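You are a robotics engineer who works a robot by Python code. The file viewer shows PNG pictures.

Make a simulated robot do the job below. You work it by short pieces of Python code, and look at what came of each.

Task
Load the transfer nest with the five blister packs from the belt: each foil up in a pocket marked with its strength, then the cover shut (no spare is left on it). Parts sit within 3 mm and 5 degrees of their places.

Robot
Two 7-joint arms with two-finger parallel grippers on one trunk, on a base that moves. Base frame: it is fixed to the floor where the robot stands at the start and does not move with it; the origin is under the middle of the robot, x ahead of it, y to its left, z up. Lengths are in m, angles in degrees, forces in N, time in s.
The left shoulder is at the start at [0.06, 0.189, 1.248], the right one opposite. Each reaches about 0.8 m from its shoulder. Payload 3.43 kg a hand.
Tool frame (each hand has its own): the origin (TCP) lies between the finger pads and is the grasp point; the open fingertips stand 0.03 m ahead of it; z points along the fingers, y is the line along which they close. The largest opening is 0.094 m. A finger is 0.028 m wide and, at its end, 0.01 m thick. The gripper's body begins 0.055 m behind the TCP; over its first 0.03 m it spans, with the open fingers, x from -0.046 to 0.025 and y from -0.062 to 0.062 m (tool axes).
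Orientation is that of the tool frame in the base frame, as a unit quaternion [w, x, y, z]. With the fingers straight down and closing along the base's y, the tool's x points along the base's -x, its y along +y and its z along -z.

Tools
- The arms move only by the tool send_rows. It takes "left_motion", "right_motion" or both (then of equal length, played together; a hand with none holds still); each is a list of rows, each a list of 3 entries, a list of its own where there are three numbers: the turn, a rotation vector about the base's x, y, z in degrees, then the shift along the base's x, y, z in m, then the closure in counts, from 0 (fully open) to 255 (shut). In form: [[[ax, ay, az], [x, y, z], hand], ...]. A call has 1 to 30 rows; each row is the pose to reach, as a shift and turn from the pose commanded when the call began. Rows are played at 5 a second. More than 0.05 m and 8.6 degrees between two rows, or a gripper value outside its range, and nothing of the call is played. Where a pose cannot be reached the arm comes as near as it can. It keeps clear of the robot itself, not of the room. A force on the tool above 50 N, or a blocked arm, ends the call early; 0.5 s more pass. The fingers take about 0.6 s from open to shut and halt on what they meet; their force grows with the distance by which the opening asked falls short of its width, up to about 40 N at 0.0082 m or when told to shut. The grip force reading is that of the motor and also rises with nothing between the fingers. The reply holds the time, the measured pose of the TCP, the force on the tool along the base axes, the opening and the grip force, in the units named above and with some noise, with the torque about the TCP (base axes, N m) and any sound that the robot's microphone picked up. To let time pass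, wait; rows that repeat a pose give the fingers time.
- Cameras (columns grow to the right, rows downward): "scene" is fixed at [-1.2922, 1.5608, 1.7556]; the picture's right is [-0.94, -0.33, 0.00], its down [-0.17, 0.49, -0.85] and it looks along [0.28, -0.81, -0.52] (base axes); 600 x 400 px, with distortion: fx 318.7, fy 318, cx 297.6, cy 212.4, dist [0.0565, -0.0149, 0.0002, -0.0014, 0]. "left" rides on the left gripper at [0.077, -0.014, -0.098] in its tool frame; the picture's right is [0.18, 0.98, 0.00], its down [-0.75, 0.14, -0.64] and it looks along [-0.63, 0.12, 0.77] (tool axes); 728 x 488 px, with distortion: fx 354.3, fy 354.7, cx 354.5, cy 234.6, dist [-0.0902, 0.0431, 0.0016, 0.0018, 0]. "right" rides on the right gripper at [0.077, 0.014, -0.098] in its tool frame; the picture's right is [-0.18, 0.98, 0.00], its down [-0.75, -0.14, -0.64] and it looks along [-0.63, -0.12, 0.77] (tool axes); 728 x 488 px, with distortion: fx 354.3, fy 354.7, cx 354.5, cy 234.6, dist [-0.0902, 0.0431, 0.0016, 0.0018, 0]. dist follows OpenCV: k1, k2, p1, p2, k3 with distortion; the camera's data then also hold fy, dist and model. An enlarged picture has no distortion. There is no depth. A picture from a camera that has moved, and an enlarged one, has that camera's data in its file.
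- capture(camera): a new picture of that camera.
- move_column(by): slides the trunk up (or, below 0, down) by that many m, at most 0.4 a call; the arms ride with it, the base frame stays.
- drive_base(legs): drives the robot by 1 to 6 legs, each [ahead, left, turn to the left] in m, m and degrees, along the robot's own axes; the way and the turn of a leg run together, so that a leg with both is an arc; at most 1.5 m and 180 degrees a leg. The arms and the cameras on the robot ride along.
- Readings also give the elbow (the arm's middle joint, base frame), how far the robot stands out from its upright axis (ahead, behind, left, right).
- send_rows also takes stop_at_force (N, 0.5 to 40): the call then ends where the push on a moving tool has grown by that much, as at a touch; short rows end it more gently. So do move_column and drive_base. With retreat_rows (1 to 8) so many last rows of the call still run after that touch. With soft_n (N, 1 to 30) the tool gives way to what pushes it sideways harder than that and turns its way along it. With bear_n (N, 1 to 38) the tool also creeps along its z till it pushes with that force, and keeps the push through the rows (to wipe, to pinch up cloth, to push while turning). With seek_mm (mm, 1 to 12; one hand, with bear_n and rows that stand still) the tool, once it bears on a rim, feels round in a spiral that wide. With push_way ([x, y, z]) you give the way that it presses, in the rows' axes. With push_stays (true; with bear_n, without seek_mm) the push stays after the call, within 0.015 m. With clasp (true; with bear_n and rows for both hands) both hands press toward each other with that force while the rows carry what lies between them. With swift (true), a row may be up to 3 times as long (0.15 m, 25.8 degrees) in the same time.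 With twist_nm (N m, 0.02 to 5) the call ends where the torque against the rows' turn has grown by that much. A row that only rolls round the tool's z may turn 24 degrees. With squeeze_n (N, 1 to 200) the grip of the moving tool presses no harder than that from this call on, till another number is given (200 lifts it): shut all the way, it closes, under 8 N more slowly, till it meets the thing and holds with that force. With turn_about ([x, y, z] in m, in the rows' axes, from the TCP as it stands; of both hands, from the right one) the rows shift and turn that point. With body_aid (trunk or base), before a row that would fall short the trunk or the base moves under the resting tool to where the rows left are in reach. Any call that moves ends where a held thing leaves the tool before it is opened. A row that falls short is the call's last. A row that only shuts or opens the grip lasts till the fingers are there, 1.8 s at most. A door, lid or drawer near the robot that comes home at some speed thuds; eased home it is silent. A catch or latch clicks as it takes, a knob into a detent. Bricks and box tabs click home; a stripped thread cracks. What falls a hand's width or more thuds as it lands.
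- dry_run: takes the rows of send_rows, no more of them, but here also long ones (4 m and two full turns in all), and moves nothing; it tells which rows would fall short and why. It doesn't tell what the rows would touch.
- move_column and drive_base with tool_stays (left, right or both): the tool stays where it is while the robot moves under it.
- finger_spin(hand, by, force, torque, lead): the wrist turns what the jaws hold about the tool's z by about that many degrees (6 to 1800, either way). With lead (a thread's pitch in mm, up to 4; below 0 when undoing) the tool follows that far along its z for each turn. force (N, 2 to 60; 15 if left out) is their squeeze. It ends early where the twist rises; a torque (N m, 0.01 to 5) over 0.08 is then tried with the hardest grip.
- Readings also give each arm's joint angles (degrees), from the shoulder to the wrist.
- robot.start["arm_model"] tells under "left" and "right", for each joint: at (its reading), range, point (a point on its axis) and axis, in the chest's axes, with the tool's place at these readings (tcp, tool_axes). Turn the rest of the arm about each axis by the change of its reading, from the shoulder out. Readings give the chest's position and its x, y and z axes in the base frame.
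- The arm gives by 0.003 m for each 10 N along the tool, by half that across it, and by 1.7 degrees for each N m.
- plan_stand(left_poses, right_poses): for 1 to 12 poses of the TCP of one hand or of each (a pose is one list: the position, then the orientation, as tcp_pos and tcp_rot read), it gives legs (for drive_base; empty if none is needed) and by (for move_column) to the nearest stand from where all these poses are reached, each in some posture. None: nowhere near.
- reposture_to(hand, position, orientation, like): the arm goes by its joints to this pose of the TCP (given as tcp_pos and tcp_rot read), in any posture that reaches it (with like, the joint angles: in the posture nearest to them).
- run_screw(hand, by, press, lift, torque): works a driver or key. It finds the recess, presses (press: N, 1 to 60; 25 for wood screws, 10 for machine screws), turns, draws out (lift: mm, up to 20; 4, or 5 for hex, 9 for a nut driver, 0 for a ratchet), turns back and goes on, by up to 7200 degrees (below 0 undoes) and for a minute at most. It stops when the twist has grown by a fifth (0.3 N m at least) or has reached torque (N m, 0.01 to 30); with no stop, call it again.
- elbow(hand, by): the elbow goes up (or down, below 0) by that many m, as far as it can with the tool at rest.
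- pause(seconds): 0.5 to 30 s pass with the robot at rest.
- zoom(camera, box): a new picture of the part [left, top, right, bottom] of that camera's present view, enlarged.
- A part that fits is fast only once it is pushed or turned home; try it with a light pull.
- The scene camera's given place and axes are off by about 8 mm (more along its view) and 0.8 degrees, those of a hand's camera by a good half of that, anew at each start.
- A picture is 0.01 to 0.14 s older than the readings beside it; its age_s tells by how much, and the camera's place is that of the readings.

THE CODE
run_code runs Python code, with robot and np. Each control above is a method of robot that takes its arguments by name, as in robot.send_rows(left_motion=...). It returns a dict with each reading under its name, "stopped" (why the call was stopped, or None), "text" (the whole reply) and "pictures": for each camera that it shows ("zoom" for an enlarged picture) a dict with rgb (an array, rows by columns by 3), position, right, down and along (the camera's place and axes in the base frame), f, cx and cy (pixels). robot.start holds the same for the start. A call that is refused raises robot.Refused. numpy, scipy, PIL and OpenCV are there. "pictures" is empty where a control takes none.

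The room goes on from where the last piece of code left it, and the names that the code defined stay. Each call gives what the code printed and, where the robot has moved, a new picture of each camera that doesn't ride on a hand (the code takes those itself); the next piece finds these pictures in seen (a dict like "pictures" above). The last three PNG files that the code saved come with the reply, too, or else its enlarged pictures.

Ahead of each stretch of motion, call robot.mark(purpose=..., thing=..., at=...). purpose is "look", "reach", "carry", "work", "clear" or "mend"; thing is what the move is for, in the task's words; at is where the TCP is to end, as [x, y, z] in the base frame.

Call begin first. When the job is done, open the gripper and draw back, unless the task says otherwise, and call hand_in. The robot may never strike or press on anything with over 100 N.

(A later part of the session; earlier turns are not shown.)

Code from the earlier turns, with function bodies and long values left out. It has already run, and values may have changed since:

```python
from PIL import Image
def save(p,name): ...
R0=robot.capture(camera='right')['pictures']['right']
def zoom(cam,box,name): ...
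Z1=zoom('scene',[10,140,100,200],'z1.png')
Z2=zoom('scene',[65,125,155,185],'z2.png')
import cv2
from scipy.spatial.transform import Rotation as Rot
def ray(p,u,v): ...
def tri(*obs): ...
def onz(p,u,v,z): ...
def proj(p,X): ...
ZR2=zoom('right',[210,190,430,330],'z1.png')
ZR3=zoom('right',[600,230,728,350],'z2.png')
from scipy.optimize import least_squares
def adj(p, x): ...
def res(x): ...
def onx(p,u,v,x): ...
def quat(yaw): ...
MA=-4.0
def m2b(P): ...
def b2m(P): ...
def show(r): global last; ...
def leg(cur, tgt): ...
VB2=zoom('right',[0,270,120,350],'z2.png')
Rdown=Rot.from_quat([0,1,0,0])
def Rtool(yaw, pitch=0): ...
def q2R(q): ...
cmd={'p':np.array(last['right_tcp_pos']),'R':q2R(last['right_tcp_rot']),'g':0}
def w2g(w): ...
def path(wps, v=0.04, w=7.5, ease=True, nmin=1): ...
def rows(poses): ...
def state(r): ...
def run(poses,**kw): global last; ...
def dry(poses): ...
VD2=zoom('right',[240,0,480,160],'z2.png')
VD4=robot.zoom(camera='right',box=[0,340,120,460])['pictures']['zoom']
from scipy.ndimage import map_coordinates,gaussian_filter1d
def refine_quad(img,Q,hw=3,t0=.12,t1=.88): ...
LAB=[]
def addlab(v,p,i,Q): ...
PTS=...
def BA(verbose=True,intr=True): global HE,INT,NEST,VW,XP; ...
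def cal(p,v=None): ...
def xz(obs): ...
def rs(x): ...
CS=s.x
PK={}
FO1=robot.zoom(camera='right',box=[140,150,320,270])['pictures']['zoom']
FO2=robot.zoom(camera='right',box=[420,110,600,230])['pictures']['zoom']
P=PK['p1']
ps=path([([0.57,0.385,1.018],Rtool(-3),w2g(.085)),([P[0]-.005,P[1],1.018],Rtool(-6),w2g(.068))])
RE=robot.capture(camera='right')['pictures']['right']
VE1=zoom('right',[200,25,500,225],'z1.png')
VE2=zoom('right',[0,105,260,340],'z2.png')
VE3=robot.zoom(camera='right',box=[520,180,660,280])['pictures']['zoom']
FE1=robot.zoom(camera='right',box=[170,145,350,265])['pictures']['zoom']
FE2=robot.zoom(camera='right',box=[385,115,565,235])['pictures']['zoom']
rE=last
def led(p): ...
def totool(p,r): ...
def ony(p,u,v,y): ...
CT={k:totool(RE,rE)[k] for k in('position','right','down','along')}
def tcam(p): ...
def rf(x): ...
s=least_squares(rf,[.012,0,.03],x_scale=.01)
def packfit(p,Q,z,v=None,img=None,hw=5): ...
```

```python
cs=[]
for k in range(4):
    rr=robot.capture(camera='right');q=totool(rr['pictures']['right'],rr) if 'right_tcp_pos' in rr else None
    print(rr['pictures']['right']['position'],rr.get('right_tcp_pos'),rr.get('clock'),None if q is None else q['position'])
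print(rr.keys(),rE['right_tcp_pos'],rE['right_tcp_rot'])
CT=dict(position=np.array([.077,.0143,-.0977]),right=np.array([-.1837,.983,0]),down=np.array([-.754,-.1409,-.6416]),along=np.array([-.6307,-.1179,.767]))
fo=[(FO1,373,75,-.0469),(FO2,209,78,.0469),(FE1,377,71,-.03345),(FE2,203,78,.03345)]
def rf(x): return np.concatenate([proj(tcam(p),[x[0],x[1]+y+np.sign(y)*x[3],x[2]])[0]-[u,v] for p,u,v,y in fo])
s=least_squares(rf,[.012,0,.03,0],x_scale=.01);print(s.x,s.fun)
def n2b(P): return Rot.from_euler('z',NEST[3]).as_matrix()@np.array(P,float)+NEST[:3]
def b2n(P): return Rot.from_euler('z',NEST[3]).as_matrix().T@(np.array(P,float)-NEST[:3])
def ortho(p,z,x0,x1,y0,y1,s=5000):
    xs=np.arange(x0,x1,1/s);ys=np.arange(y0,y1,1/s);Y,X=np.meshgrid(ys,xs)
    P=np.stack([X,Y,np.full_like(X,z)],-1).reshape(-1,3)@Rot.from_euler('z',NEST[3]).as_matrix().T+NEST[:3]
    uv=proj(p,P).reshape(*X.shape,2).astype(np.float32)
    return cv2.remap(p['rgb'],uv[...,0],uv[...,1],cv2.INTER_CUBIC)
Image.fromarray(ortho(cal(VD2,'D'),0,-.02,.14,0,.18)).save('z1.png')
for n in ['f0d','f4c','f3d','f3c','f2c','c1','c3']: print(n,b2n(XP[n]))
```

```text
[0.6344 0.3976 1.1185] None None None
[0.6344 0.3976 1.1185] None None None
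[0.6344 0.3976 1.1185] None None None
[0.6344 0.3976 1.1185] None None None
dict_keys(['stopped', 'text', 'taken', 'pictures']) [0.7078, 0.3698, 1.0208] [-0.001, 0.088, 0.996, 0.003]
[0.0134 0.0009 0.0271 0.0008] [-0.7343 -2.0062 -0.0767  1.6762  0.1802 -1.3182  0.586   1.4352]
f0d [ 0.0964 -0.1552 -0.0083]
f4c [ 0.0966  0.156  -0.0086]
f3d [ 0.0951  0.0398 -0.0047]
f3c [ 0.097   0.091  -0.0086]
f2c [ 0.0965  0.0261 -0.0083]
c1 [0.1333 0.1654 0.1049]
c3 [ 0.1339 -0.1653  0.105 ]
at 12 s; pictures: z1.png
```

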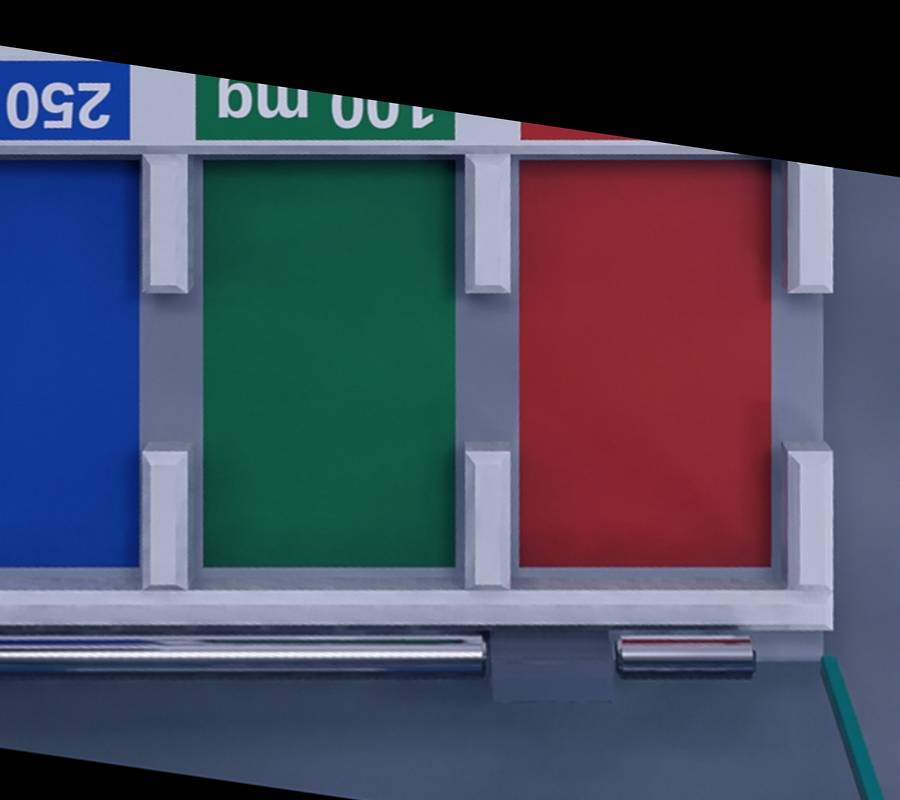

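```python
FING=[(FO1,373,75,1,-.0469),(FO2,209,78,1,.0469),(FE1,377,71,1,-.03345),(FE2,203,78,1,.03345),(FO1,467,283,-1,-.0469),(FE1,461,285,-1,-.03345)]
def BA(verbose=False):
    global HE,NEST,VW,XP
    views=sorted({a[0] for a in LAB}|{o[0] for n in PTS for o in PTS[n]});names=list(PTS)
    X0=np.array([tri(*[o[1:] for o in PTS[n]])[0] for n in names]);nv=len(views)
    def cam(x,v,p):
        j=views.index(v);return adj(p,x[:6]+x[16+6*j:22+6*j])
    def res(x,det=False):
        cx,cy,cz,an,pit,lw,lh=x[9:16];Rn=Rot.from_euler('z',an).as_matrix();X=x[16+6*nv:].reshape(-1,3);r=[]
        for v,p,i,Q in LAB:
            P=np.array([[-lh/2,-lw/2,0],[-lh/2,lw/2,0],[lh/2,lw/2,0],[lh/2,-lw/2,0]])+[0,(i-2)*pit,0]
            e=(proj(cam(x,v,p),P@Rn.T+[cx,cy,cz])-Q);r+=list(e.ravel()/.4)
            if det and np.abs(e).max()>.8: print('lab',v,i,np.abs(e).max())
        for k,n in enumerate(names):
            for v,p,u,w in PTS[n]:
                e=proj(cam(x,v,p),X[k])[0]-[u,w];r+=list(e/1.0)
                if det and np.abs(e).max()>1.5: print(n,v,e)
        for p,u,w,sx,y in FING:
            q=dict(p);q.update(CT);e=proj(adj(q,x[:6]),[sx*x[6],y+np.sign(y)*x[7],x[8]])[0]-[u,w];r+=list(e/2)
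            if det and np.abs(e).max()>2: print('finger',e)
        r+=list(x[:3]/.004)+list(x[3:6]/np.radians(.4))+[(x[6]-.0135)/.001,x[7]/.001,(x[8]-.029)/.001]
        for j in range(nv): r+=list(x[16+6*j:19+6*j]/.0006)+list(x[19+6*j:22+6*j]/np.radians(.1))
        return np.array(r)
    x0=np.r_[np.zeros(6),.0135,0,.029,.46,.255,.77,-.07,.062,.05,.016,np.zeros(6*nv),X0.ravel()]
    s=least_squares(res,x0,x_scale=.01,loss='soft_l1',f_scale=2);x=s.x
    sd=np.sqrt(np.diag(np.linalg.inv(s.jac.T@s.jac)))
    HE=x[:6];NEST=x[9:16];VW={v:x[16+6*j:22+6*j] for j,v in enumerate(views)};XP=dict(zip(names,x[16+6*nv:].reshape(-1,3)))
    res(x,True);print('cost',s.cost,'n',len(s.fun))
    print('HE',HE[:3]*1000,np.degrees(HE[3:]),'sd',sd[:3]*1000,np.degrees(sd[3:6]),'finger',x[6:9])
    print('nest',b2m(NEST[:3]),np.degrees(NEST[3]),NEST[4:],'sd',sd[9:12]*1000)
    if verbose:
        for v in views: print(v,(VW[v][:3]*1000).round(1),np.degrees(VW[v][3:]).round(2))
        for n in names: print(n,b2m(XP[n]))
BA(True)
def yz(obs):
    A=[];b=[]
    for p,u,v in obs:
        o,d=ray(p,u,v);o=b2m(o);d=b2m(d);n=np.array([-d[2],d[1]]);n/=np.linalg.norm(n);A.append(n);b.append(n@o[[1,2]])
    x=np.linalg.lstsq(np.array(A),np.array(b),rcond=None)[0];return x,np.array(A)@x-b
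a=ZR2['rgb'][335:345,700:728,2].astype(float).mean(0);b=VD4['rgb'][150:200,178:183,2].astype(float).mean(1);print(a.round(),b.round())
print('seam',yz([(cal(ZR2,'0'),714,340),(cal(VD4,'D'),180,172)]))
P=packfit(VE1,[(199,97),(493,41),(522,437),(303,468)],b2m(XP['p3circ'])[2],'E')
```

```text
cost 21.989827200530392 n 275
HE [0.727  1.6103 4.4689] [-0.26    0.1195 -0.4518] sd [0.2023 0.6856 1.4026] [0.0973 0.0744 0.0751] finger [0.0136 0.0006 0.0289]
nest [0.4433 0.2899 0.7744] -5.7323698957007 [0.065  0.0518 0.0158] sd [0.8585 0.4835 1.7958]
0 [ 0.4 -0.1  0.2] [-0.01 -0.01  0.01]
A [ 0.   0.  -0.2] [0.01 0.06 0.04]
B [ 0.3  0.1 -0. ] [-0.02  0.06 -0.01]
C [ 0.1  0.  -0.5] [ 0.02 -0.04 -0.03]
D [-0.1 -0.4  0.8] [ 0.04  0.02 -0.05]
E [-0.1  0.5 -0.2] [-0.06 -0.03 -0.05]
sc1 [ 0.6252 -0.0642  0.7621]
y1 [0.3681 0.0291 0.7896]
y2 [0.368  0.0792 0.789 ]
y3 [0.3672 0.2292 0.7897]
c3 [0.5722 0.1206 0.8792]
c1 [0.5817 0.4512 0.879 ]
n2 [0.4372 0.4575 0.7719]
f0d [0.535  0.1318 0.766 ]
f4c [0.5446 0.4429 0.7656]
f3d [0.5396 0.3268 0.7696]
f3c [0.5431 0.3779 0.7656]
f2c [0.5406 0.313  0.766 ]
led1 [0.769  0.5371 0.9512]
led2 [0.771  0.1723 0.9514]
p3circ [0.7143 0.2004 0.954 ]
[142. 142. 142. 143. 143. 143. 143. 143. 142. 145. 129. 115. 116. 116. 116. 116. 120. 138. 145. 144. 143. 144. 144. 144. 144. 144. 143. 144.] [134. 134. 133. 134. 134. 135. 135. 135. 136. 134. 134. 134. 134. 132. 132. 127. 115. 105. 101. 104. 106. 106. 106. 106. 107. 111. 119. 127. 130.
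 131. 130. 130. 129. 127. 127. 127. 126. 126. 124. 122. 120. 115. 110. 107. 103.  98.  95.  90.  85.  81.]
seam (array([0.0444, 0.9476]), array([0., 0.]))
centre [0.6835 0.4196 0.954 ] edges [(54.1, 83.7), (86.2, -6.3), (54.2, -96.3), (86.2, 173.7)]
at 12 s; pictures: none, as the robot has not moved
```

```python
ZP=0.954;ZG=0.9795
g=w2g(.068)
ps=path([([.6835,.4196,.997],Rtool(-6.3),g),([.6835,.4196,ZG],Rtool(-6.3),g)],v=.01)
r=run(ps,stop_at_force=5)
RF=robot.capture(camera='right')['pictures']['right'];save(RF,'right.png')
```

```text
stop None t 14.3 M [0.6844 0.4195 0.981 ] ypr [-6.1   0.14  0.33] err mm [ 0.9 -0.1  1.5]
   F [-0.8, 0.4, 0.1] T [-0.03, -0.02, 0.03] w 0.0669 gf 0.2 q [56.3, 51.3, 7.3, 70.2, 0.5, 51.0, 39.2] elbow [0.4898 0.2859 1.3303] chest 1.1776
    ["right joints allow a turn about the tool's z of: [130.0, -210.0]"]
at 14 s; pictures: scene, right.png
```

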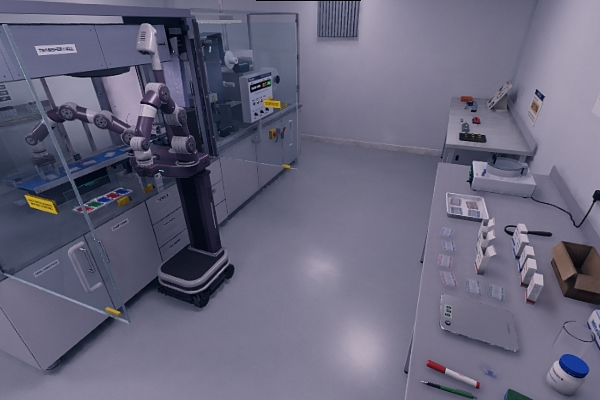

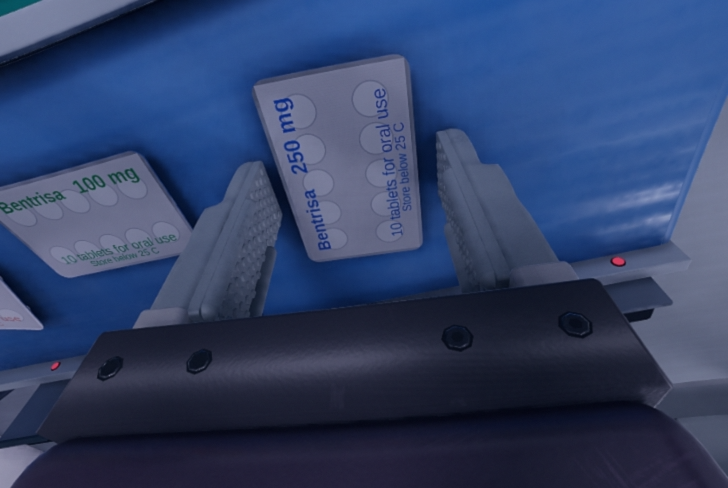

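```python
BOXP=[200,40,500,280]
def packtool(name=None,z0=.027):
    p=robot.zoom(camera='right',box=BOXP)['pictures']['zoom'];c=tcam(p);im=p['rgb'].astype(float)
    x=np.array([0,0,z0,0,0,0.])
    Lh,Wh=.043,.027
    samp=[([sx*Lh,t,0],[sx,0,0]) for sx in(1,-1) for t in np.linspace(-.022,.022,20)]+[([t,sy*Wh,0],[0,sy,0]) for sy in(1,-1) for t in np.r_[np.linspace(.02,.039,10),np.linspace(-.039,-.024,10)]]
    A=np.array([s[0] for s in samp]);N=np.array([s[1] for s in samp],float)
    T=lambda x,P:Rot.from_rotvec(x[3:]).apply(P)+x[:3]
    # greyness: pack is grey and bright, belt/pockets coloured
    img=im.min(2)
    for hw in (22,8,4):
        U=proj(c,T(x,A));tn=proj(c,T(x,A+1e-3*np.cross(N,[0,0,1])))-U;tn/=np.linalg.norm(tn,axis=1)[:,None];n=np.c_[-tn[:,1],tn[:,0]]
        n*=np.sign((n*(proj(c,T(x,A+1e-3*N))-U)).sum(1))[:,None]
        ss=np.arange(-hw,hw+.01,.1);E=[]
        for u,nn in zip(U,n):
            Pp=u+ss[:,None]*nn;pr=map_coordinates(img,[Pp[:,1],Pp[:,0]],order=1,mode='nearest');E.append(u+ss[np.argmin(gaussian_filter1d(pr,8,order=1,mode='nearest'))]*nn)
        E=np.array(E)
        s=least_squares(lambda x:np.r_[((proj(c,T(x,A))-E)*n).sum(1),x[3:5]/.02],x,x_scale=.01,loss='cauchy',f_scale=max(.7,hw/8));x=s.x
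    print('pack in tool mm',(x[:3]*1000).round(2),'deg',np.degrees(x[3:]).round(2),'inliers',(np.abs(s.fun)<1.2).mean().round(2))
    if name:
        o=p['rgb'].copy();Q=proj(c,T(x,np.array([[Lh,Wh,0],[Lh,-Wh,0],[-Lh,-Wh,0],[-Lh,Wh,0]])))
        cv2.polylines(o,[np.round(Q*16).astype(np.int32)],True,(255,255,0),1,cv2.LINE_AA,4);Image.fromarray(o).save(name)
    return x,p
x,VF=packtool('z1.png')
```

```text
pack in tool mm [ 1.01 -1.17 26.55] deg [ 0.26 -0.09  0.22] inliers 0.99
at 14 s; pictures: z1.png
```

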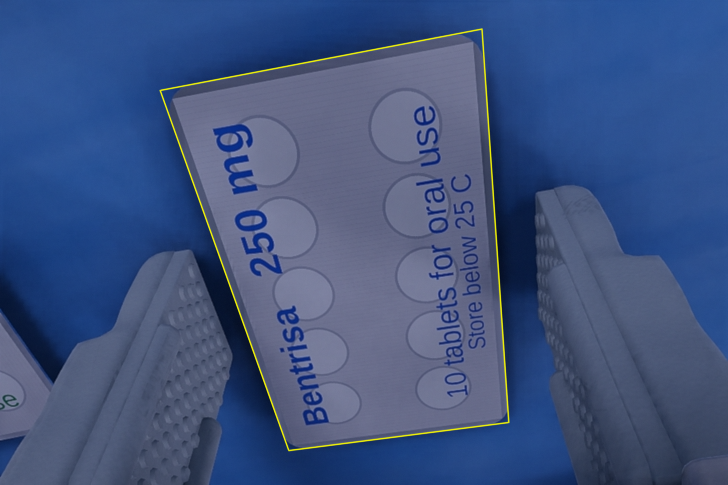

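```python
def rel(dm=(0,0,0),dyaw=0,g=None): return (cmd['p']+m2b(dm),Rot.from_euler('z',dyaw,degrees=True)*cmd['R'],cmd['g'] if g is None else g)
d=(-.001,-.001,-.0018)
r=run([rel(d),rel(d),rel(d,g=255)],squeeze_n=12)
x1,_=packtool('z1.png',.025)
```

```text
stop None t 16.0 M [0.6831 0.4184 0.9798] ypr [-6.21  0.12  0.1 ] err mm [ 0.6 -0.2  2.1]
   F [-0.4, -1.2, 1.0] T [-0.04, -0.04, -0.03] w 0.0534 gf 11.4 q [56.2, 51.4, 7.5, 70.3, 0.2, 50.8, 39.4] elbow [0.4886 0.2904 1.329 ] chest 1.1776
    ["right joints allow a turn about the tool's z of: [130.0, -210.0]"]
pack in tool mm [ 0.17 -0.15 24.92] deg [0.19 0.04 0.23] inliers 0.99
at 16 s; pictures: scene, z1.png
```

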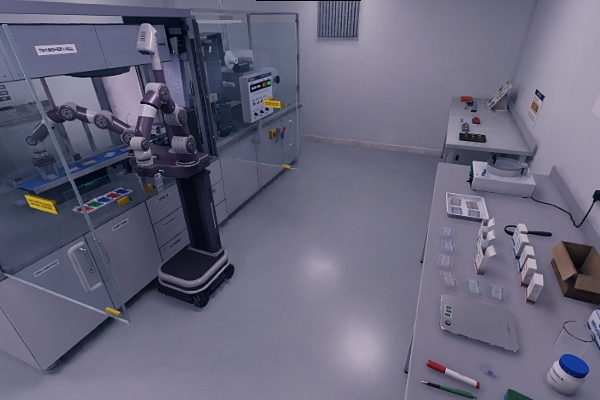

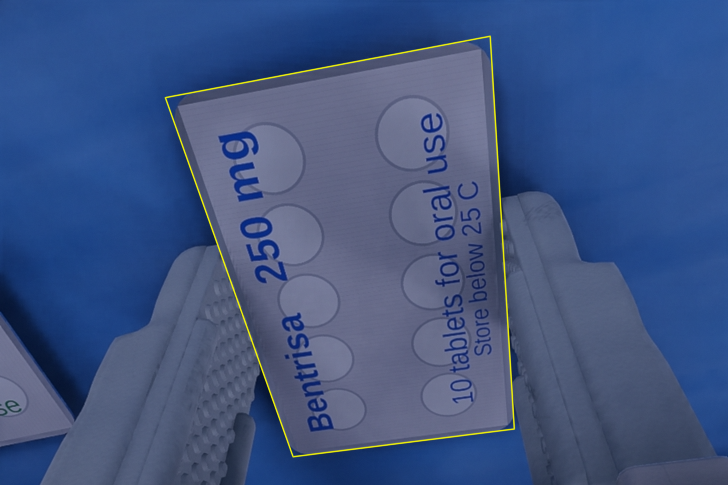

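```python
def sync(): cmd['p']=np.array(last['right_tcp_pos'])
def pocket(i,z): 
    P=b2m(n2b([.0545,(i-2)*.065,0]));P[2]=z;return P
NY=np.degrees(NEST[3])-MA
sync()
T=pocket(2,.822);print(T,NY)
robot.mark(purpose='carry',thing='250 mg blister pack to the middle 250 mg pocket',at=list(m2b(pocket(2,.7975))))
ps=path([([.678,.416,1.002],Rtool(-6),255),([.59,.35,1.0],Rtool(-4),255),([T[0]+.012,T[1]+.008,.94],Rtool(NY),255),([T[0],T[1],.87],Rtool(NY),255),(T,Rtool(NY),255)],v=.03)
r=run(ps)
RG=robot.capture(camera='right')['pictures']['right'];save(RG,'right.png')
x1,_=packtool('z1.png',.025)
```

```text
[0.4978 0.2882 0.822 ] -1.7323698957006997
stop None t 19.1 M [0.4983 0.2883 0.8215] ypr [-1.5   0.02  0.34] err mm [ 0.5  0.  -0.5]
   F [-0.6, -0.8, -0.7] T [0.01, 0.0, -0.02] w 0.0534 gf 10.9 q [57.6, 48.6, 23.9, 114.5, -2.5, -7.3, 35.9] elbow [0.4952 0.2854 1.3017] chest 1.1809
    ["right joints allow a turn about the tool's z of: [130.0, -360.0]"]
pack in tool mm [ 0.96 -1.88 23.73] deg [-2.07  1.74 -0.12] inliers 0.73
at 19 s; pictures: scene, right.png, z1.png
```

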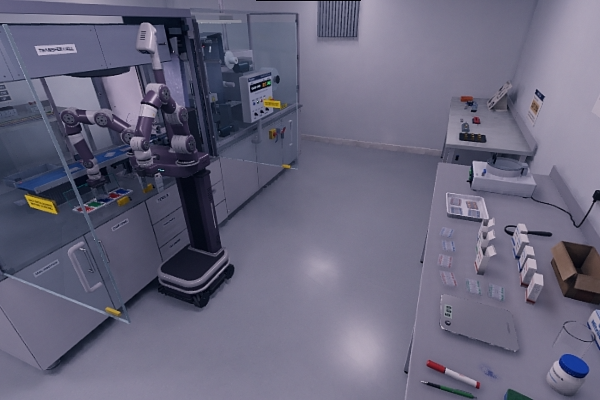

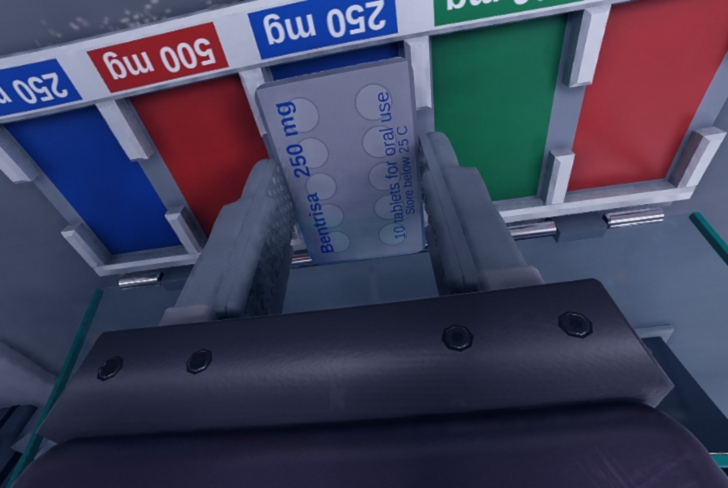

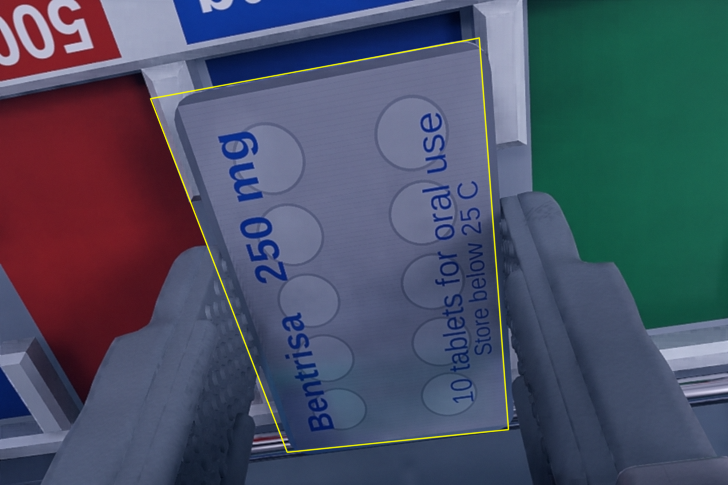

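```python
def nesttool(p,i0,name=None):
    # nest pose from coloured edges; returns the TCP pose in the nest frame
    c=tcam(p);cb=cal(p);im=p['rgb'].astype(float)
    Rcb=np.array([cb['right'],cb['down'],cb['along']]).T;Rct=np.array([c['right'],c['down'],c['along']]).T
    Rn=Rot.from_euler('z',NEST[3]).as_matrix()
    Rtb=Rcb@Rct.T;ptb=cb['position']-Rtb@c['position']
    R0_=Rot.from_matrix(Rn.T@Rtb);p0=b2n(ptb);cy=b2n(cb['position'])[1]
    S=[]
    for i in range(5):
        y=(i-2)*.065
        for t in np.linspace(-.023,.023,14):
            S+=[([-.0079,y+t,0],[-1,0,0],i),([.0079,y+t,0],[1,0,0],i),([.0965,y+t,-.0086],[1,0,0],i)]
        for sy in(1,-1):
            for t in np.linspace(-.006,.006,8): S.append(([t,y+sy*.0259,0],[0,sy,0],i))
            if sy*(y+sy*.026-cy)>0:
                for t in np.linspace(.02,.092,18): S.append(([t,y+sy*.026,-.0086],[0,sy,0],i))
    A=np.array([s[0] for s in S]);N=np.array([s[1] for s in S],float);I=np.array([s[2] for s in S])
    T=lambda x,P:(Rot.from_rotvec(x[3:])*R0_).inv().apply(P-p0-x[:3])
    x=np.zeros(6);ch=[2,0,2,1,0];low=[0,1,0,0,1]
    for hw in(6,2.5):
        U=proj(c,T(x,A));tn=proj(c,T(x,A+1e-3*np.cross(N,[0,0,1])))-U;tn/=np.linalg.norm(tn,axis=1)[:,None];n=np.c_[-tn[:,1],tn[:,0]]
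        n*=np.sign((n*(proj(c,T(x,A+1e-3*N))-U)).sum(1))[:,None]
        ss=np.arange(-hw,hw+.01,.05);E=U.copy();ok=np.zeros(len(A),bool);lum=im@[.3,.59,.11]
        for k,(u,nn) in enumerate(zip(U,n)):
            if not(3<u[0]<724 and 3<u[1]<300):continue
            Pp=u+ss[:,None]*nn;pr=map_coordinates(im[...,low[I[k]]],[Pp[:,1],Pp[:,0]],order=3 if False else 1,mode='nearest');gr=gaussian_filter1d(pr,14,order=1,mode='nearest');j=np.argmax(gr)
            E[k]=u+ss[j]*nn;a=E[k]-2*nn;b=E[k]+2*nn
            ca=np.array([map_coordinates(im[...,q],[[a[1]],[a[0]]],order=1,mode='nearest')[0] for q in range(3)]);cbb=np.array([map_coordinates(im[...,q],[[b[1]],[b[0]]],order=1,mode='nearest')[0] for q in range(3)])
            ok[k]=ca[ch[I[k]]]>1.5*ca[low[I[k]]] and cbb[low[I[k]]]-ca[low[I[k]]]>20 and 8<j<len(ss)-9
        s=least_squares(lambda x:np.r_[((proj(c,T(x,A[ok]))-E[ok])*n[ok]).sum(1),x[3:5]/.003],x,x_scale=.01,loss='cauchy',f_scale=hw/6);x=s.x
    P=p0+x[:3];R=Rot.from_rotvec(x[3:])*R0_;ypr=(R*Rdown.inv()).as_euler('ZYX',degrees=True)
    print('n',ok.sum(),'inl',(np.abs(s.fun)<.6).mean().round(2),'corr mm',(x[:3]*1000).round(2),np.degrees(x[3:]).round(2),'| TCP vs pocket mm',((P-[.0545,(i0-2)*.065,0])*1000).round(2),'ypr',ypr.round(2))
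    if name:
        o=cv2.resize(p['rgb'][:300],None,fx=2,fy=2,interpolation=cv2.INTER_CUBIC)
        for u in proj(c,T(x,A[ok])): cv2.circle(o,tuple(np.round((u*2+.5)*16).astype(int)),20,(255,255,0),-1,cv2.LINE_AA,4)
        for i in range(6):
            for xx in(.0385,.0705):
                for yy in(-.0045,.0045):
                    u=proj(c,T(x,np.array([[xx,(i-2.5)*.065+yy,-.0015]])))[0];cv2.circle(o,tuple(np.round((u*2+.5)*16).astype(int)),30,(0,255,255),-1,cv2.LINE_AA,4)
        Image.fromarray(o).save(name)
    return P,R,ypr
Pn,Rn_,ypr=nesttool(RG,2,'z1.png')
xp=np.array([.00017,-.00015,.02492]);print('pack centre in nest',Pn+Rn_.apply(xp))
VG1=zoom('right',[540,170,728,300],'z2.png');VG2=zoom('right',[0,200,220,440],'z3.png');PG=(Pn,Rn_)
```

```text
n 224 inl 0.96 corr mm [-0.8  -0.09  0.69] [-0.05  0.02  0.  ] | TCP vs pocket mm [-0.59  1.24 47.76] ypr [ 0.31 -0.07  0.31]
pack centre in nest [0.0538 0.0012 0.0228]
at 19 s; pictures: z1.png, z2.png, z3.png
```

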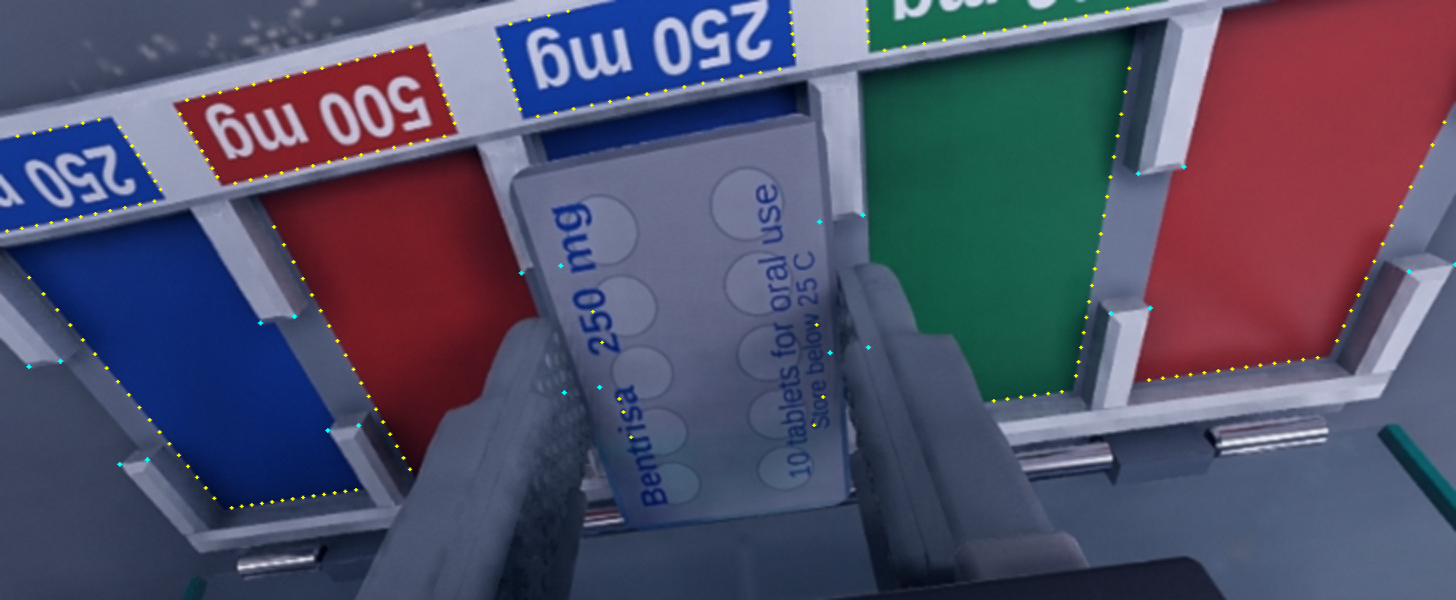

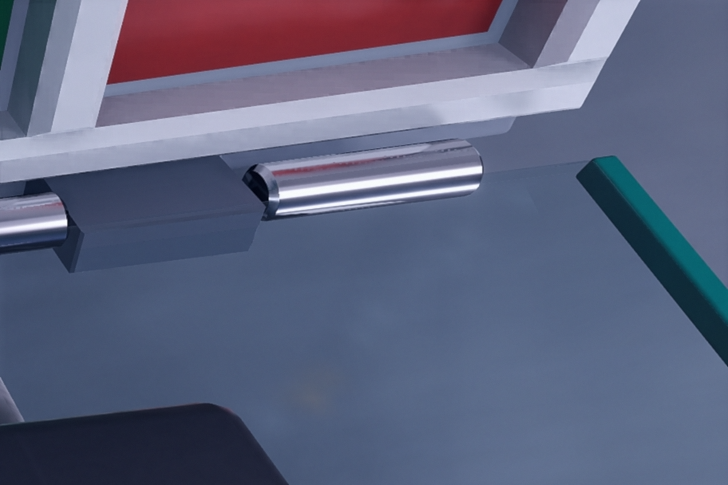

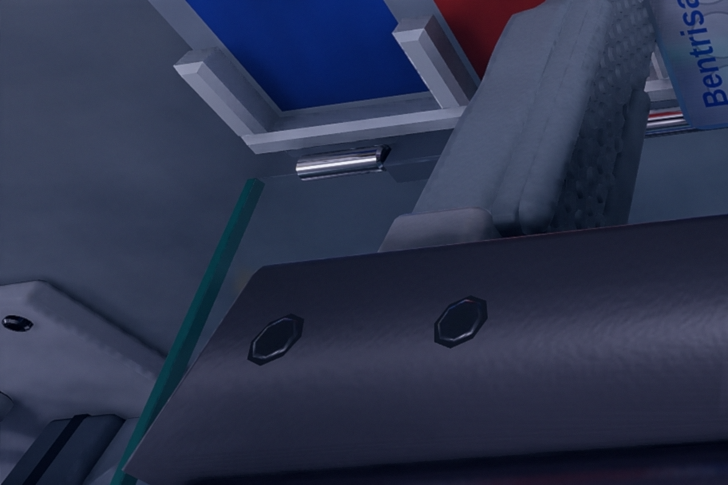

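```python
def n2m_vec(d): return b2m(Rot.from_euler('z',NEST[3]).apply(d))
def lower(i,Pn,Rn_,ypr,xp,bias=(0,0),ztop=-.0018):
    pc=Pn+Rn_.apply(xp[:3]);d=n2m_vec(np.array([.0545+bias[0],(i-2)*.065+bias[1],ztop])-pc);dy=-(ypr[0]-np.degrees(xp[5]))
    print('shift',d,'yaw',dy)
    ps=[rel((d[0],d[1],d[2]*f),dy) for f in (.2,.4,.6,.75,.87,.95,1)]
    return run(ps,stop_at_force=4)
xp=np.array([.00017,-.00015,.02492,0,0,np.radians(.23)])
r=lower(2,Pn,Rn_,ypr,xp)
RH=robot.capture(camera='right')['pictures']['right']
Pn,Rn_,ypr=nesttool(RH,2,'z1.png');print('pack centre in nest',Pn+Rn_.apply(xp[:3]))
zoom('right',BOXP,'z2.png');
```

```text
shift [ 0.0007 -0.0012 -0.0246] yaw -0.08289615236514705
stop None t 20.7 M [0.4977 0.2871 0.7979] ypr [-1.39  0.02  0.46] err mm [-0.8  0.1  0.5]
   F [-0.7, -0.6, -0.3] T [0.0, 0.0, -0.01] w 0.0534 gf 10.9 q [57.9, 52.9, 25.0, 111.0, -1.9, -9.3, 35.1] elbow [0.5023 0.2875 1.2758] chest 1.1809
    ["right joints allow a turn about the tool's z of: [130.0, -360.0]"]
n 199 inl 0.98 corr mm [-0.47  1.33 -0.83] [-0.05 -0.14 -0.05] | TCP vs pocket mm [-0.49 -0.47 23.11] ypr [ 0.32 -0.15  0.33]
pack centre in nest [ 0.0539 -0.0005 -0.0018]
at 21 s; pictures: scene, z1.png, z2.png
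```

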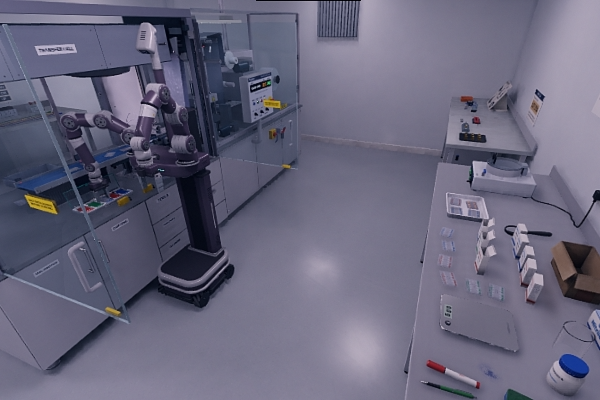

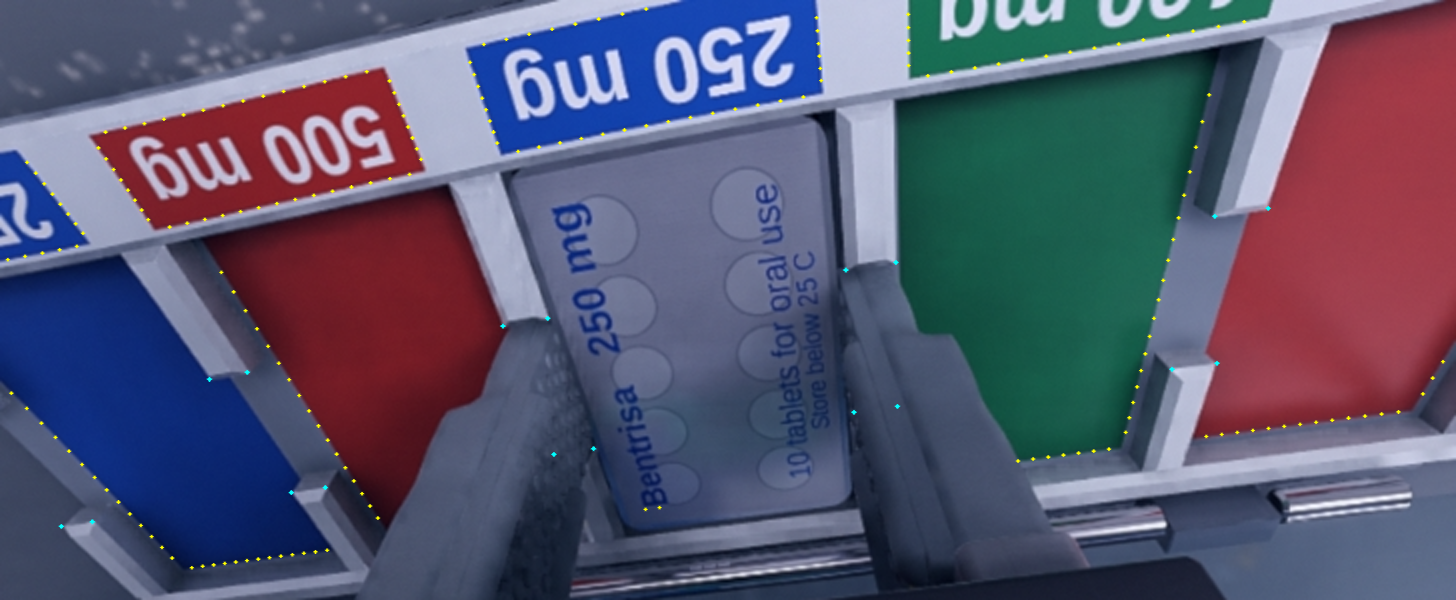

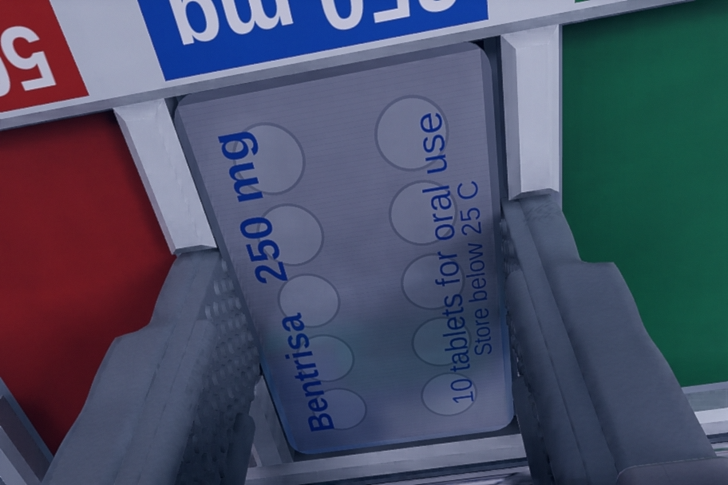

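```python
P=packfit(VE2,[(147,111),(446,33),(552,208),(288,267)],ZP,'E')
P3=np.array([b2m(onz(cal(VE2,'E'),u,v,ZP)) for u,v in [(147,111),(446,33),(288,267)]]);c2=(P3[1]+P3[2])/2;e=P3[1]-P3[0];y2=np.degrees(np.arctan2(e[1],e[0]));print(c2,y2)
GO=w2g(.0585);GW=w2g(.068)
robot.mark(purpose='clear',thing='250 mg blister pack in the middle pocket',at=list(m2b(pocket(2,.83))))
r=run([rel(g=GO),rel(g=GO),rel((0,0,.004),g=GO),rel((0,0,.014),g=GO),rel((0,0,.032),g=GO)])
RI=robot.capture(camera='right')['pictures']['right'];save(RI,'z1.png')
def goto_pack(i_from,c,yaw,thing,zh=1.003):
    sync();T=pocket(i_from,0)
    robot.mark(purpose='reach',thing=thing,at=list(m2b([c[0],c[1],ZG])))
    Y=lambda f:T[1]+(c[1]-T[1])*f;W=lambda f:Rtool(NY+(yaw-NY)*f)
    ps=path([([T[0],Y(0.02),.885],W(0.03),GO),([T[0]+.012,Y(.2),.965],W(.3),GW),([.585,Y(.6),1.012],W(.7),GW),([c[0],c[1],zh],W(1),GW)],v=.035)
    return run(ps)
if 0.055<r['right_width']<0.06:
    r=goto_pack(2,c2,y2,'100 mg blister pack on the belt')
    RJ=robot.capture(camera='right')['pictures']['right'];save(RJ,'right.png')
    x,_=packtool('z2.png',.049)
```

```text
centre [0.6727 0.3012 0.954 ] edges [(86.4, 85.9), (52.3, -1.9), (86.7, -92.2), (55.2, 177.7)]
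[0.6728 0.3015 0.954 ] 87.4755849153305
stop None t 22.6 M [0.4977 0.288  0.8288] ypr [-1.62  0.01  0.23] err mm [-0.8  1.  -0.6]
   F [-0.7, -0.3, -0.3] T [0.01, 0.03, 0.0] w 0.0583 gf 0.1 q [57.9, 47.2, 24.1, 115.1, -2.4, -6.7, 35.9] elbow [0.4914 0.2826 1.307 ] chest 1.1809
    ["right joints allow a turn about the tool's z of: [130.0, -360.0]"]
stop None t 26.1 M [0.6749 0.2994 1.0016] ypr [87.51 -0.22  0.42] err mm [ 2.1 -2.1 -1.4]
   F [0.0, 1.0, 0.0] T [-0.01, 0.01, -0.02] w 0.0677 gf 0.0 q [68.5, 46.7, -6.2, 98.9, 0.5, 40.8, -66.5] elbow [0.4877 0.225  1.3902] chest 1.1842
    ["right joints allow a turn about the tool's z of: [240.0, -100.0]"]
pack in tool mm [-0.5   1.8  47.64] deg [ 0.41  0.25 -0.4 ] inliers 1.0
at 26 s; pictures: scene, z1.png, right.png, z2.png
```

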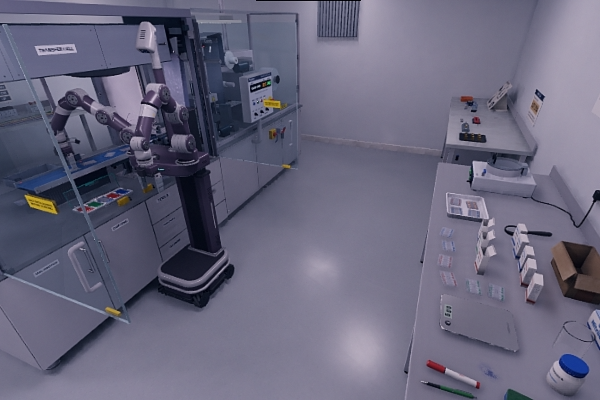

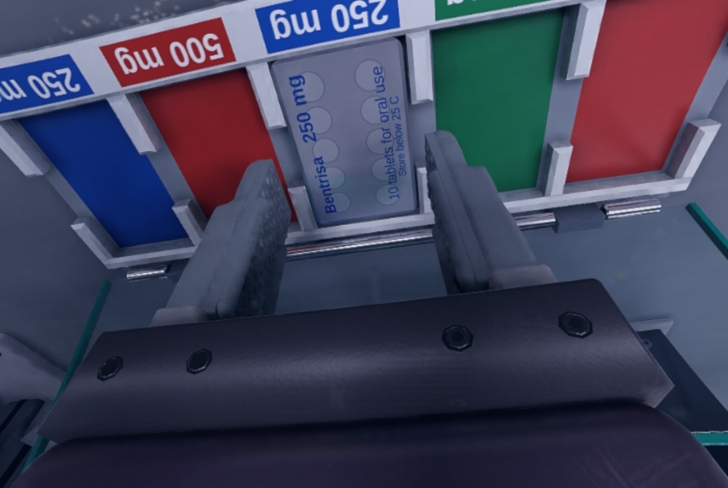

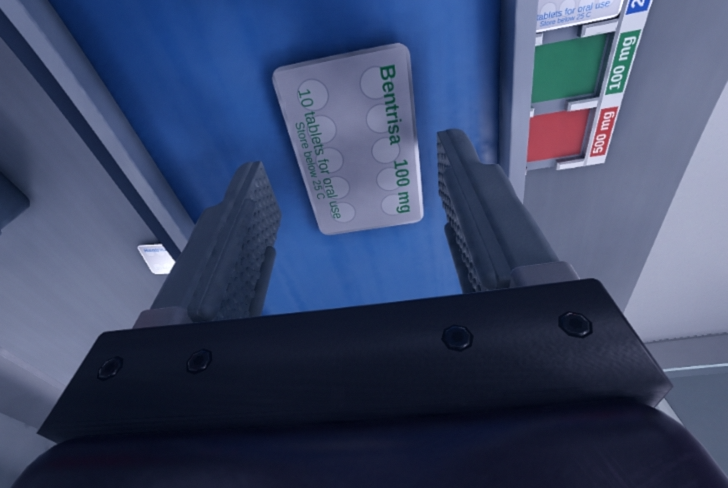

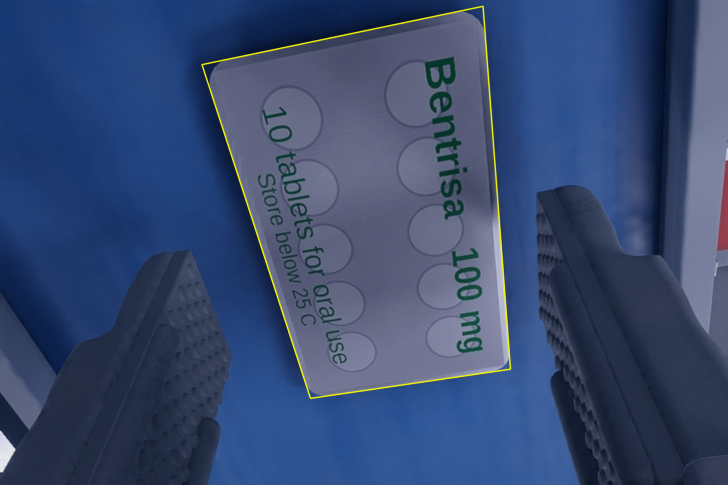

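```python
def grasp(x,zt=.025):
    d=b2m(q2R(last['right_tcp_rot']).apply(x[:3]-[0,-.0001,zt]));dy=-(np.degrees(x[5])-.2);print('shift',d,dy)
    r=run([rel((d[0],d[1],d[2]*f),dy) for f in(.22,.44,.66,.86,1)],stop_at_force=5)
    if r['stopped']: return None
    x,_=packtool(None,zt)
    d=b2m(q2R(last['right_tcp_rot']).apply(x[:3]-[0,-.0001,zt]))
    if np.abs(d).max()>.004: return None
    ps=[rel(d),rel(d,g=255)] if np.abs(d).max()>.0008 else [rel(g=255)]
    r=run(ps,squeeze_n=12)
    return packtool('z1.png',zt)[0]
xp=grasp(x)
```

```text
shift [-0.002   0.0007 -0.0226] 0.6048387914101803
stop None t 27.5 M [0.6706 0.3002 0.9795] ypr [88.08 -0.05  0.57] err mm [-0.2 -2.  -0.9]
   F [0.9, -0.2, -0.3] T [0.02, -0.07, 0.01] w 0.0677 gf 0.1 q [68.3, 48.6, -4.8, 98.9, 0.4, 37.6, -67.1] elbow [0.4937 0.2283 1.3802] chest 1.1842
    ["right joints allow a turn about the tool's z of: [240.0, -100.0]"]
pack in tool mm [-0.56 -0.36 25.24] deg [0.45 0.11 0.35] inliers 1.0
stop None t 29.0 M [0.6728 0.3001 0.98  ] ypr [88.08 -0.05  0.57] err mm [ 2.  -2.2 -0.4]
   F [-0.2, 0.0, -0.5] T [0.0, 0.01, 0.03] w 0.0534 gf 10.8 q [68.3, 48.7, -4.8, 98.7, 0.3, 37.7, -67.0] elbow [0.4937 0.2283 1.3802] chest 1.1842
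    ["right joints allow a turn about the tool's z of: [240.0, -100.0]"]
pack in tool mm [-1.18 -0.12 24.13] deg [2.35 0.35 0.02] inliers 0.98
at 29 s; pictures: scene, z1.png
```

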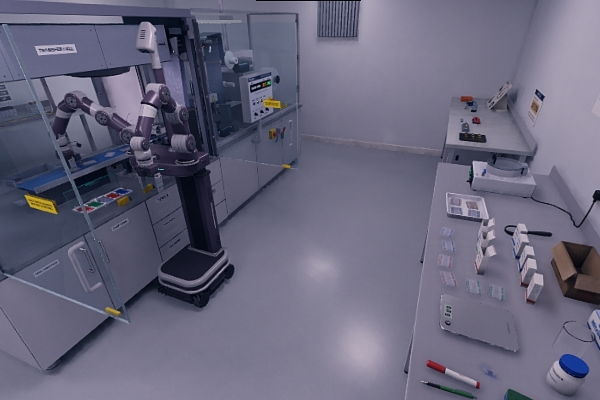

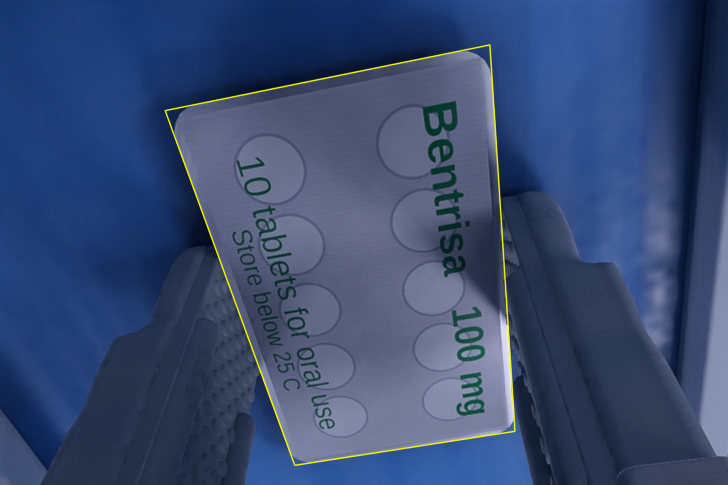

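```python
def slip(a,b):
    A=a['rgb'].astype(np.float32).mean(2);B=b['rgb'].astype(np.float32).mean(2);hp=lambda I:I-cv2.GaussianBlur(I,(0,0),4)
    A,B=hp(A),hp(B);out=[]
    for (x0,y0,x1,y1) in[(240,120,330,220),(380,100,470,200),(310,340,480,430)]:
        m=cv2.matchTemplate(B[y0-20:y1+20,x0-20:x1+20],A[y0:y1,x0:x1],cv2.TM_CCOEFF_NORMED);_,v,_,l=cv2.minMaxLoc(m);out.append((l[0]-20,l[1]-20,round(v,2)))
    print('slip px',out);return max(max(abs(o[0]),abs(o[1])) for o in out)
def carry(i,yaw,thing):
    global Pn,Rn_,ypr,RG
    a=robot.zoom(camera='right',box=BOXP)['pictures']['zoom']
    sync();c=b2m(cmd['p']);T=pocket(i,.815)
    robot.mark(purpose='carry',thing=thing,at=list(m2b(pocket(i,.7975))))
    Y=lambda f:c[1]+(T[1]-c[1])*f;W=lambda f:Rtool(yaw+(NY-yaw)*f)
    ps=path([([c[0]-.004,Y(0.005),1.003],W(0),255),([.59,Y(.45),1.003],W(.45),255),([T[0]+.012,Y(.9),.955],W(.9),255),([T[0],T[1],.875],W(1),255),(T,W(1),255)],v=.032)
    r=run(ps)
    RG=robot.capture(camera='right')['pictures']['right']
    sl=slip(a,robot.zoom(camera='right',box=BOXP)['pictures']['zoom'])
    Pn,Rn_,ypr=nesttool(RG,i,'z1.png');print('pack centre vs pocket',Pn+Rn_.apply(xp[:3])-[.0545,(i-2)*.065,0])
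    return sl
carry(3,88,'100 mg blister pack to the 100 mg pocket')
```

```text
stop None t 33.1 M [0.4989 0.3528 0.8163] ypr [-1.5  -0.22  0.13] err mm [-0.9 -0.4  1.3]
   F [-0.2, 0.1, 0.0] T [-0.01, 0.02, -0.05] w 0.0534 gf 10.7 q [47.9, 51.7, 21.5, 106.7, 5.8, -0.2, 37.5] elbow [0.4693 0.3265 1.2914] chest 1.1804
    ["right joints allow a turn about the tool's z of: [290.0, -360.0]"]
slip px [(0, 0, 0.97), (0, 0, 0.99), (0, 0, 0.98)]
n 206 inl 0.91 corr mm [ 0.05  0.51 -0.54] [-0.01 -0.04  0.01] | TCP vs pocket mm [-1.62  0.26 41.42] ypr [ 0.21 -0.23  0.1 ]
pack centre vs pocket [-0.0003  0.0002  0.0173]
at 33 s; pictures: scene, z1.png
```

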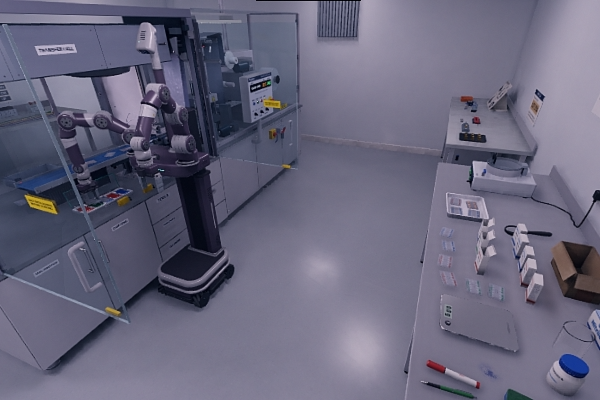

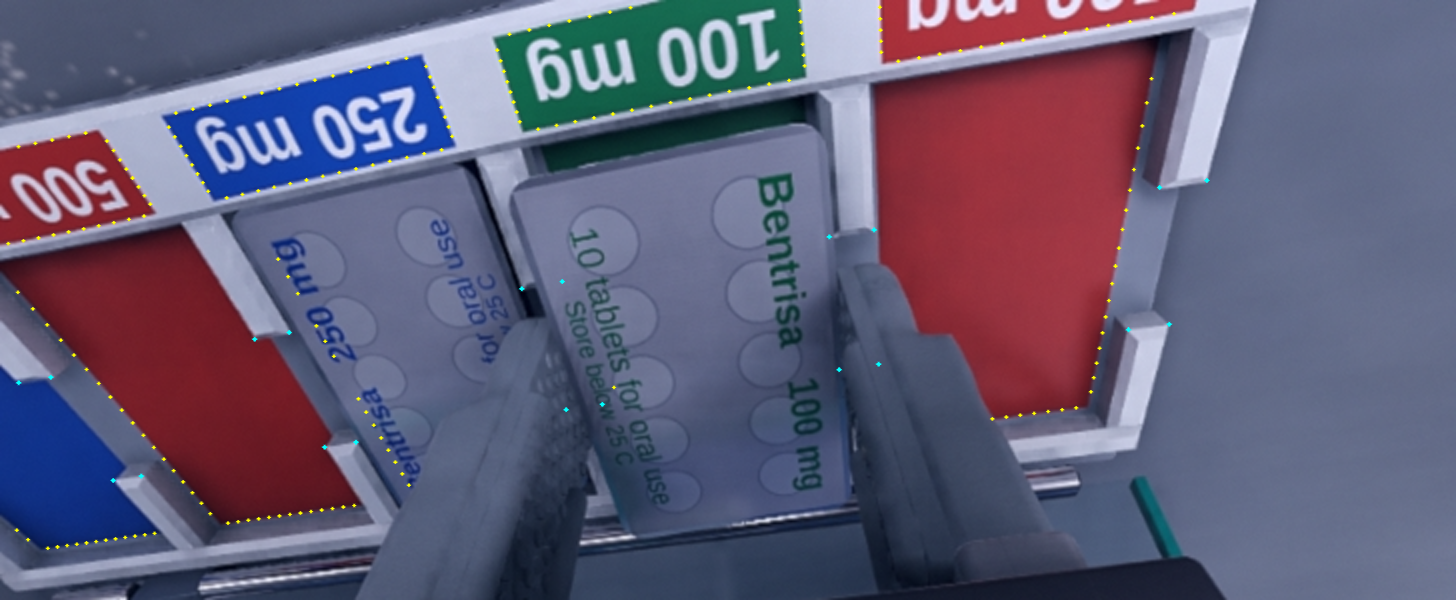

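```python
def check(i):
    global Pn,Rn_,ypr,RH
    RH=robot.capture(camera='right')['pictures']['right']
    Pn,Rn_,ypr=nesttool(RH,i,'z1.png');print('pack centre vs pocket',Pn+Rn_.apply(xp[:3])-[.0545,(i-2)*.065,0])
    return zoom('right',BOXP,'z2.png')
a=robot.zoom(camera='right',box=BOXP)['pictures']['zoom']
r=lower(3,Pn,Rn_,ypr,xp,bias=(.0007,.0003),ztop=-.0009)
slip(a,check(3))
```

```text
shift [ 0.001   0.0001 -0.0182] yaw -0.1908973912440591
stop None t 34.8 M [0.5002 0.3533 0.798 ] ypr [-1.5  -0.11  0.12] err mm [-0.6 -0.   1.2]
   F [-1.4, 0.7, -0.1] T [0.0, 0.03, 0.0] w 0.0534 gf 10.9 q [48.0, 50.8, 29.0, 99.4, 4.1, 0.6, 39.1] elbow [0.471  0.328  1.2742] chest 1.1796
    ["right joints allow a turn about the tool's z of: [290.0, -360.0]"]
n 184 inl 0.87 corr mm [ 0.85 -0.11  0.08] [ 0.09 -0.07  0.04] | TCP vs pocket mm [ 0.05  1.01 23.28] ypr [ 0.28 -0.14  0.13]
pack centre vs pocket [ 0.0013  0.001  -0.0008]
slip px [(0, 0, 1.0), (0, 0, 1.0), (0, 0, 0.99)]
at 35 s; pictures: scene, z1.png, z2.png
```

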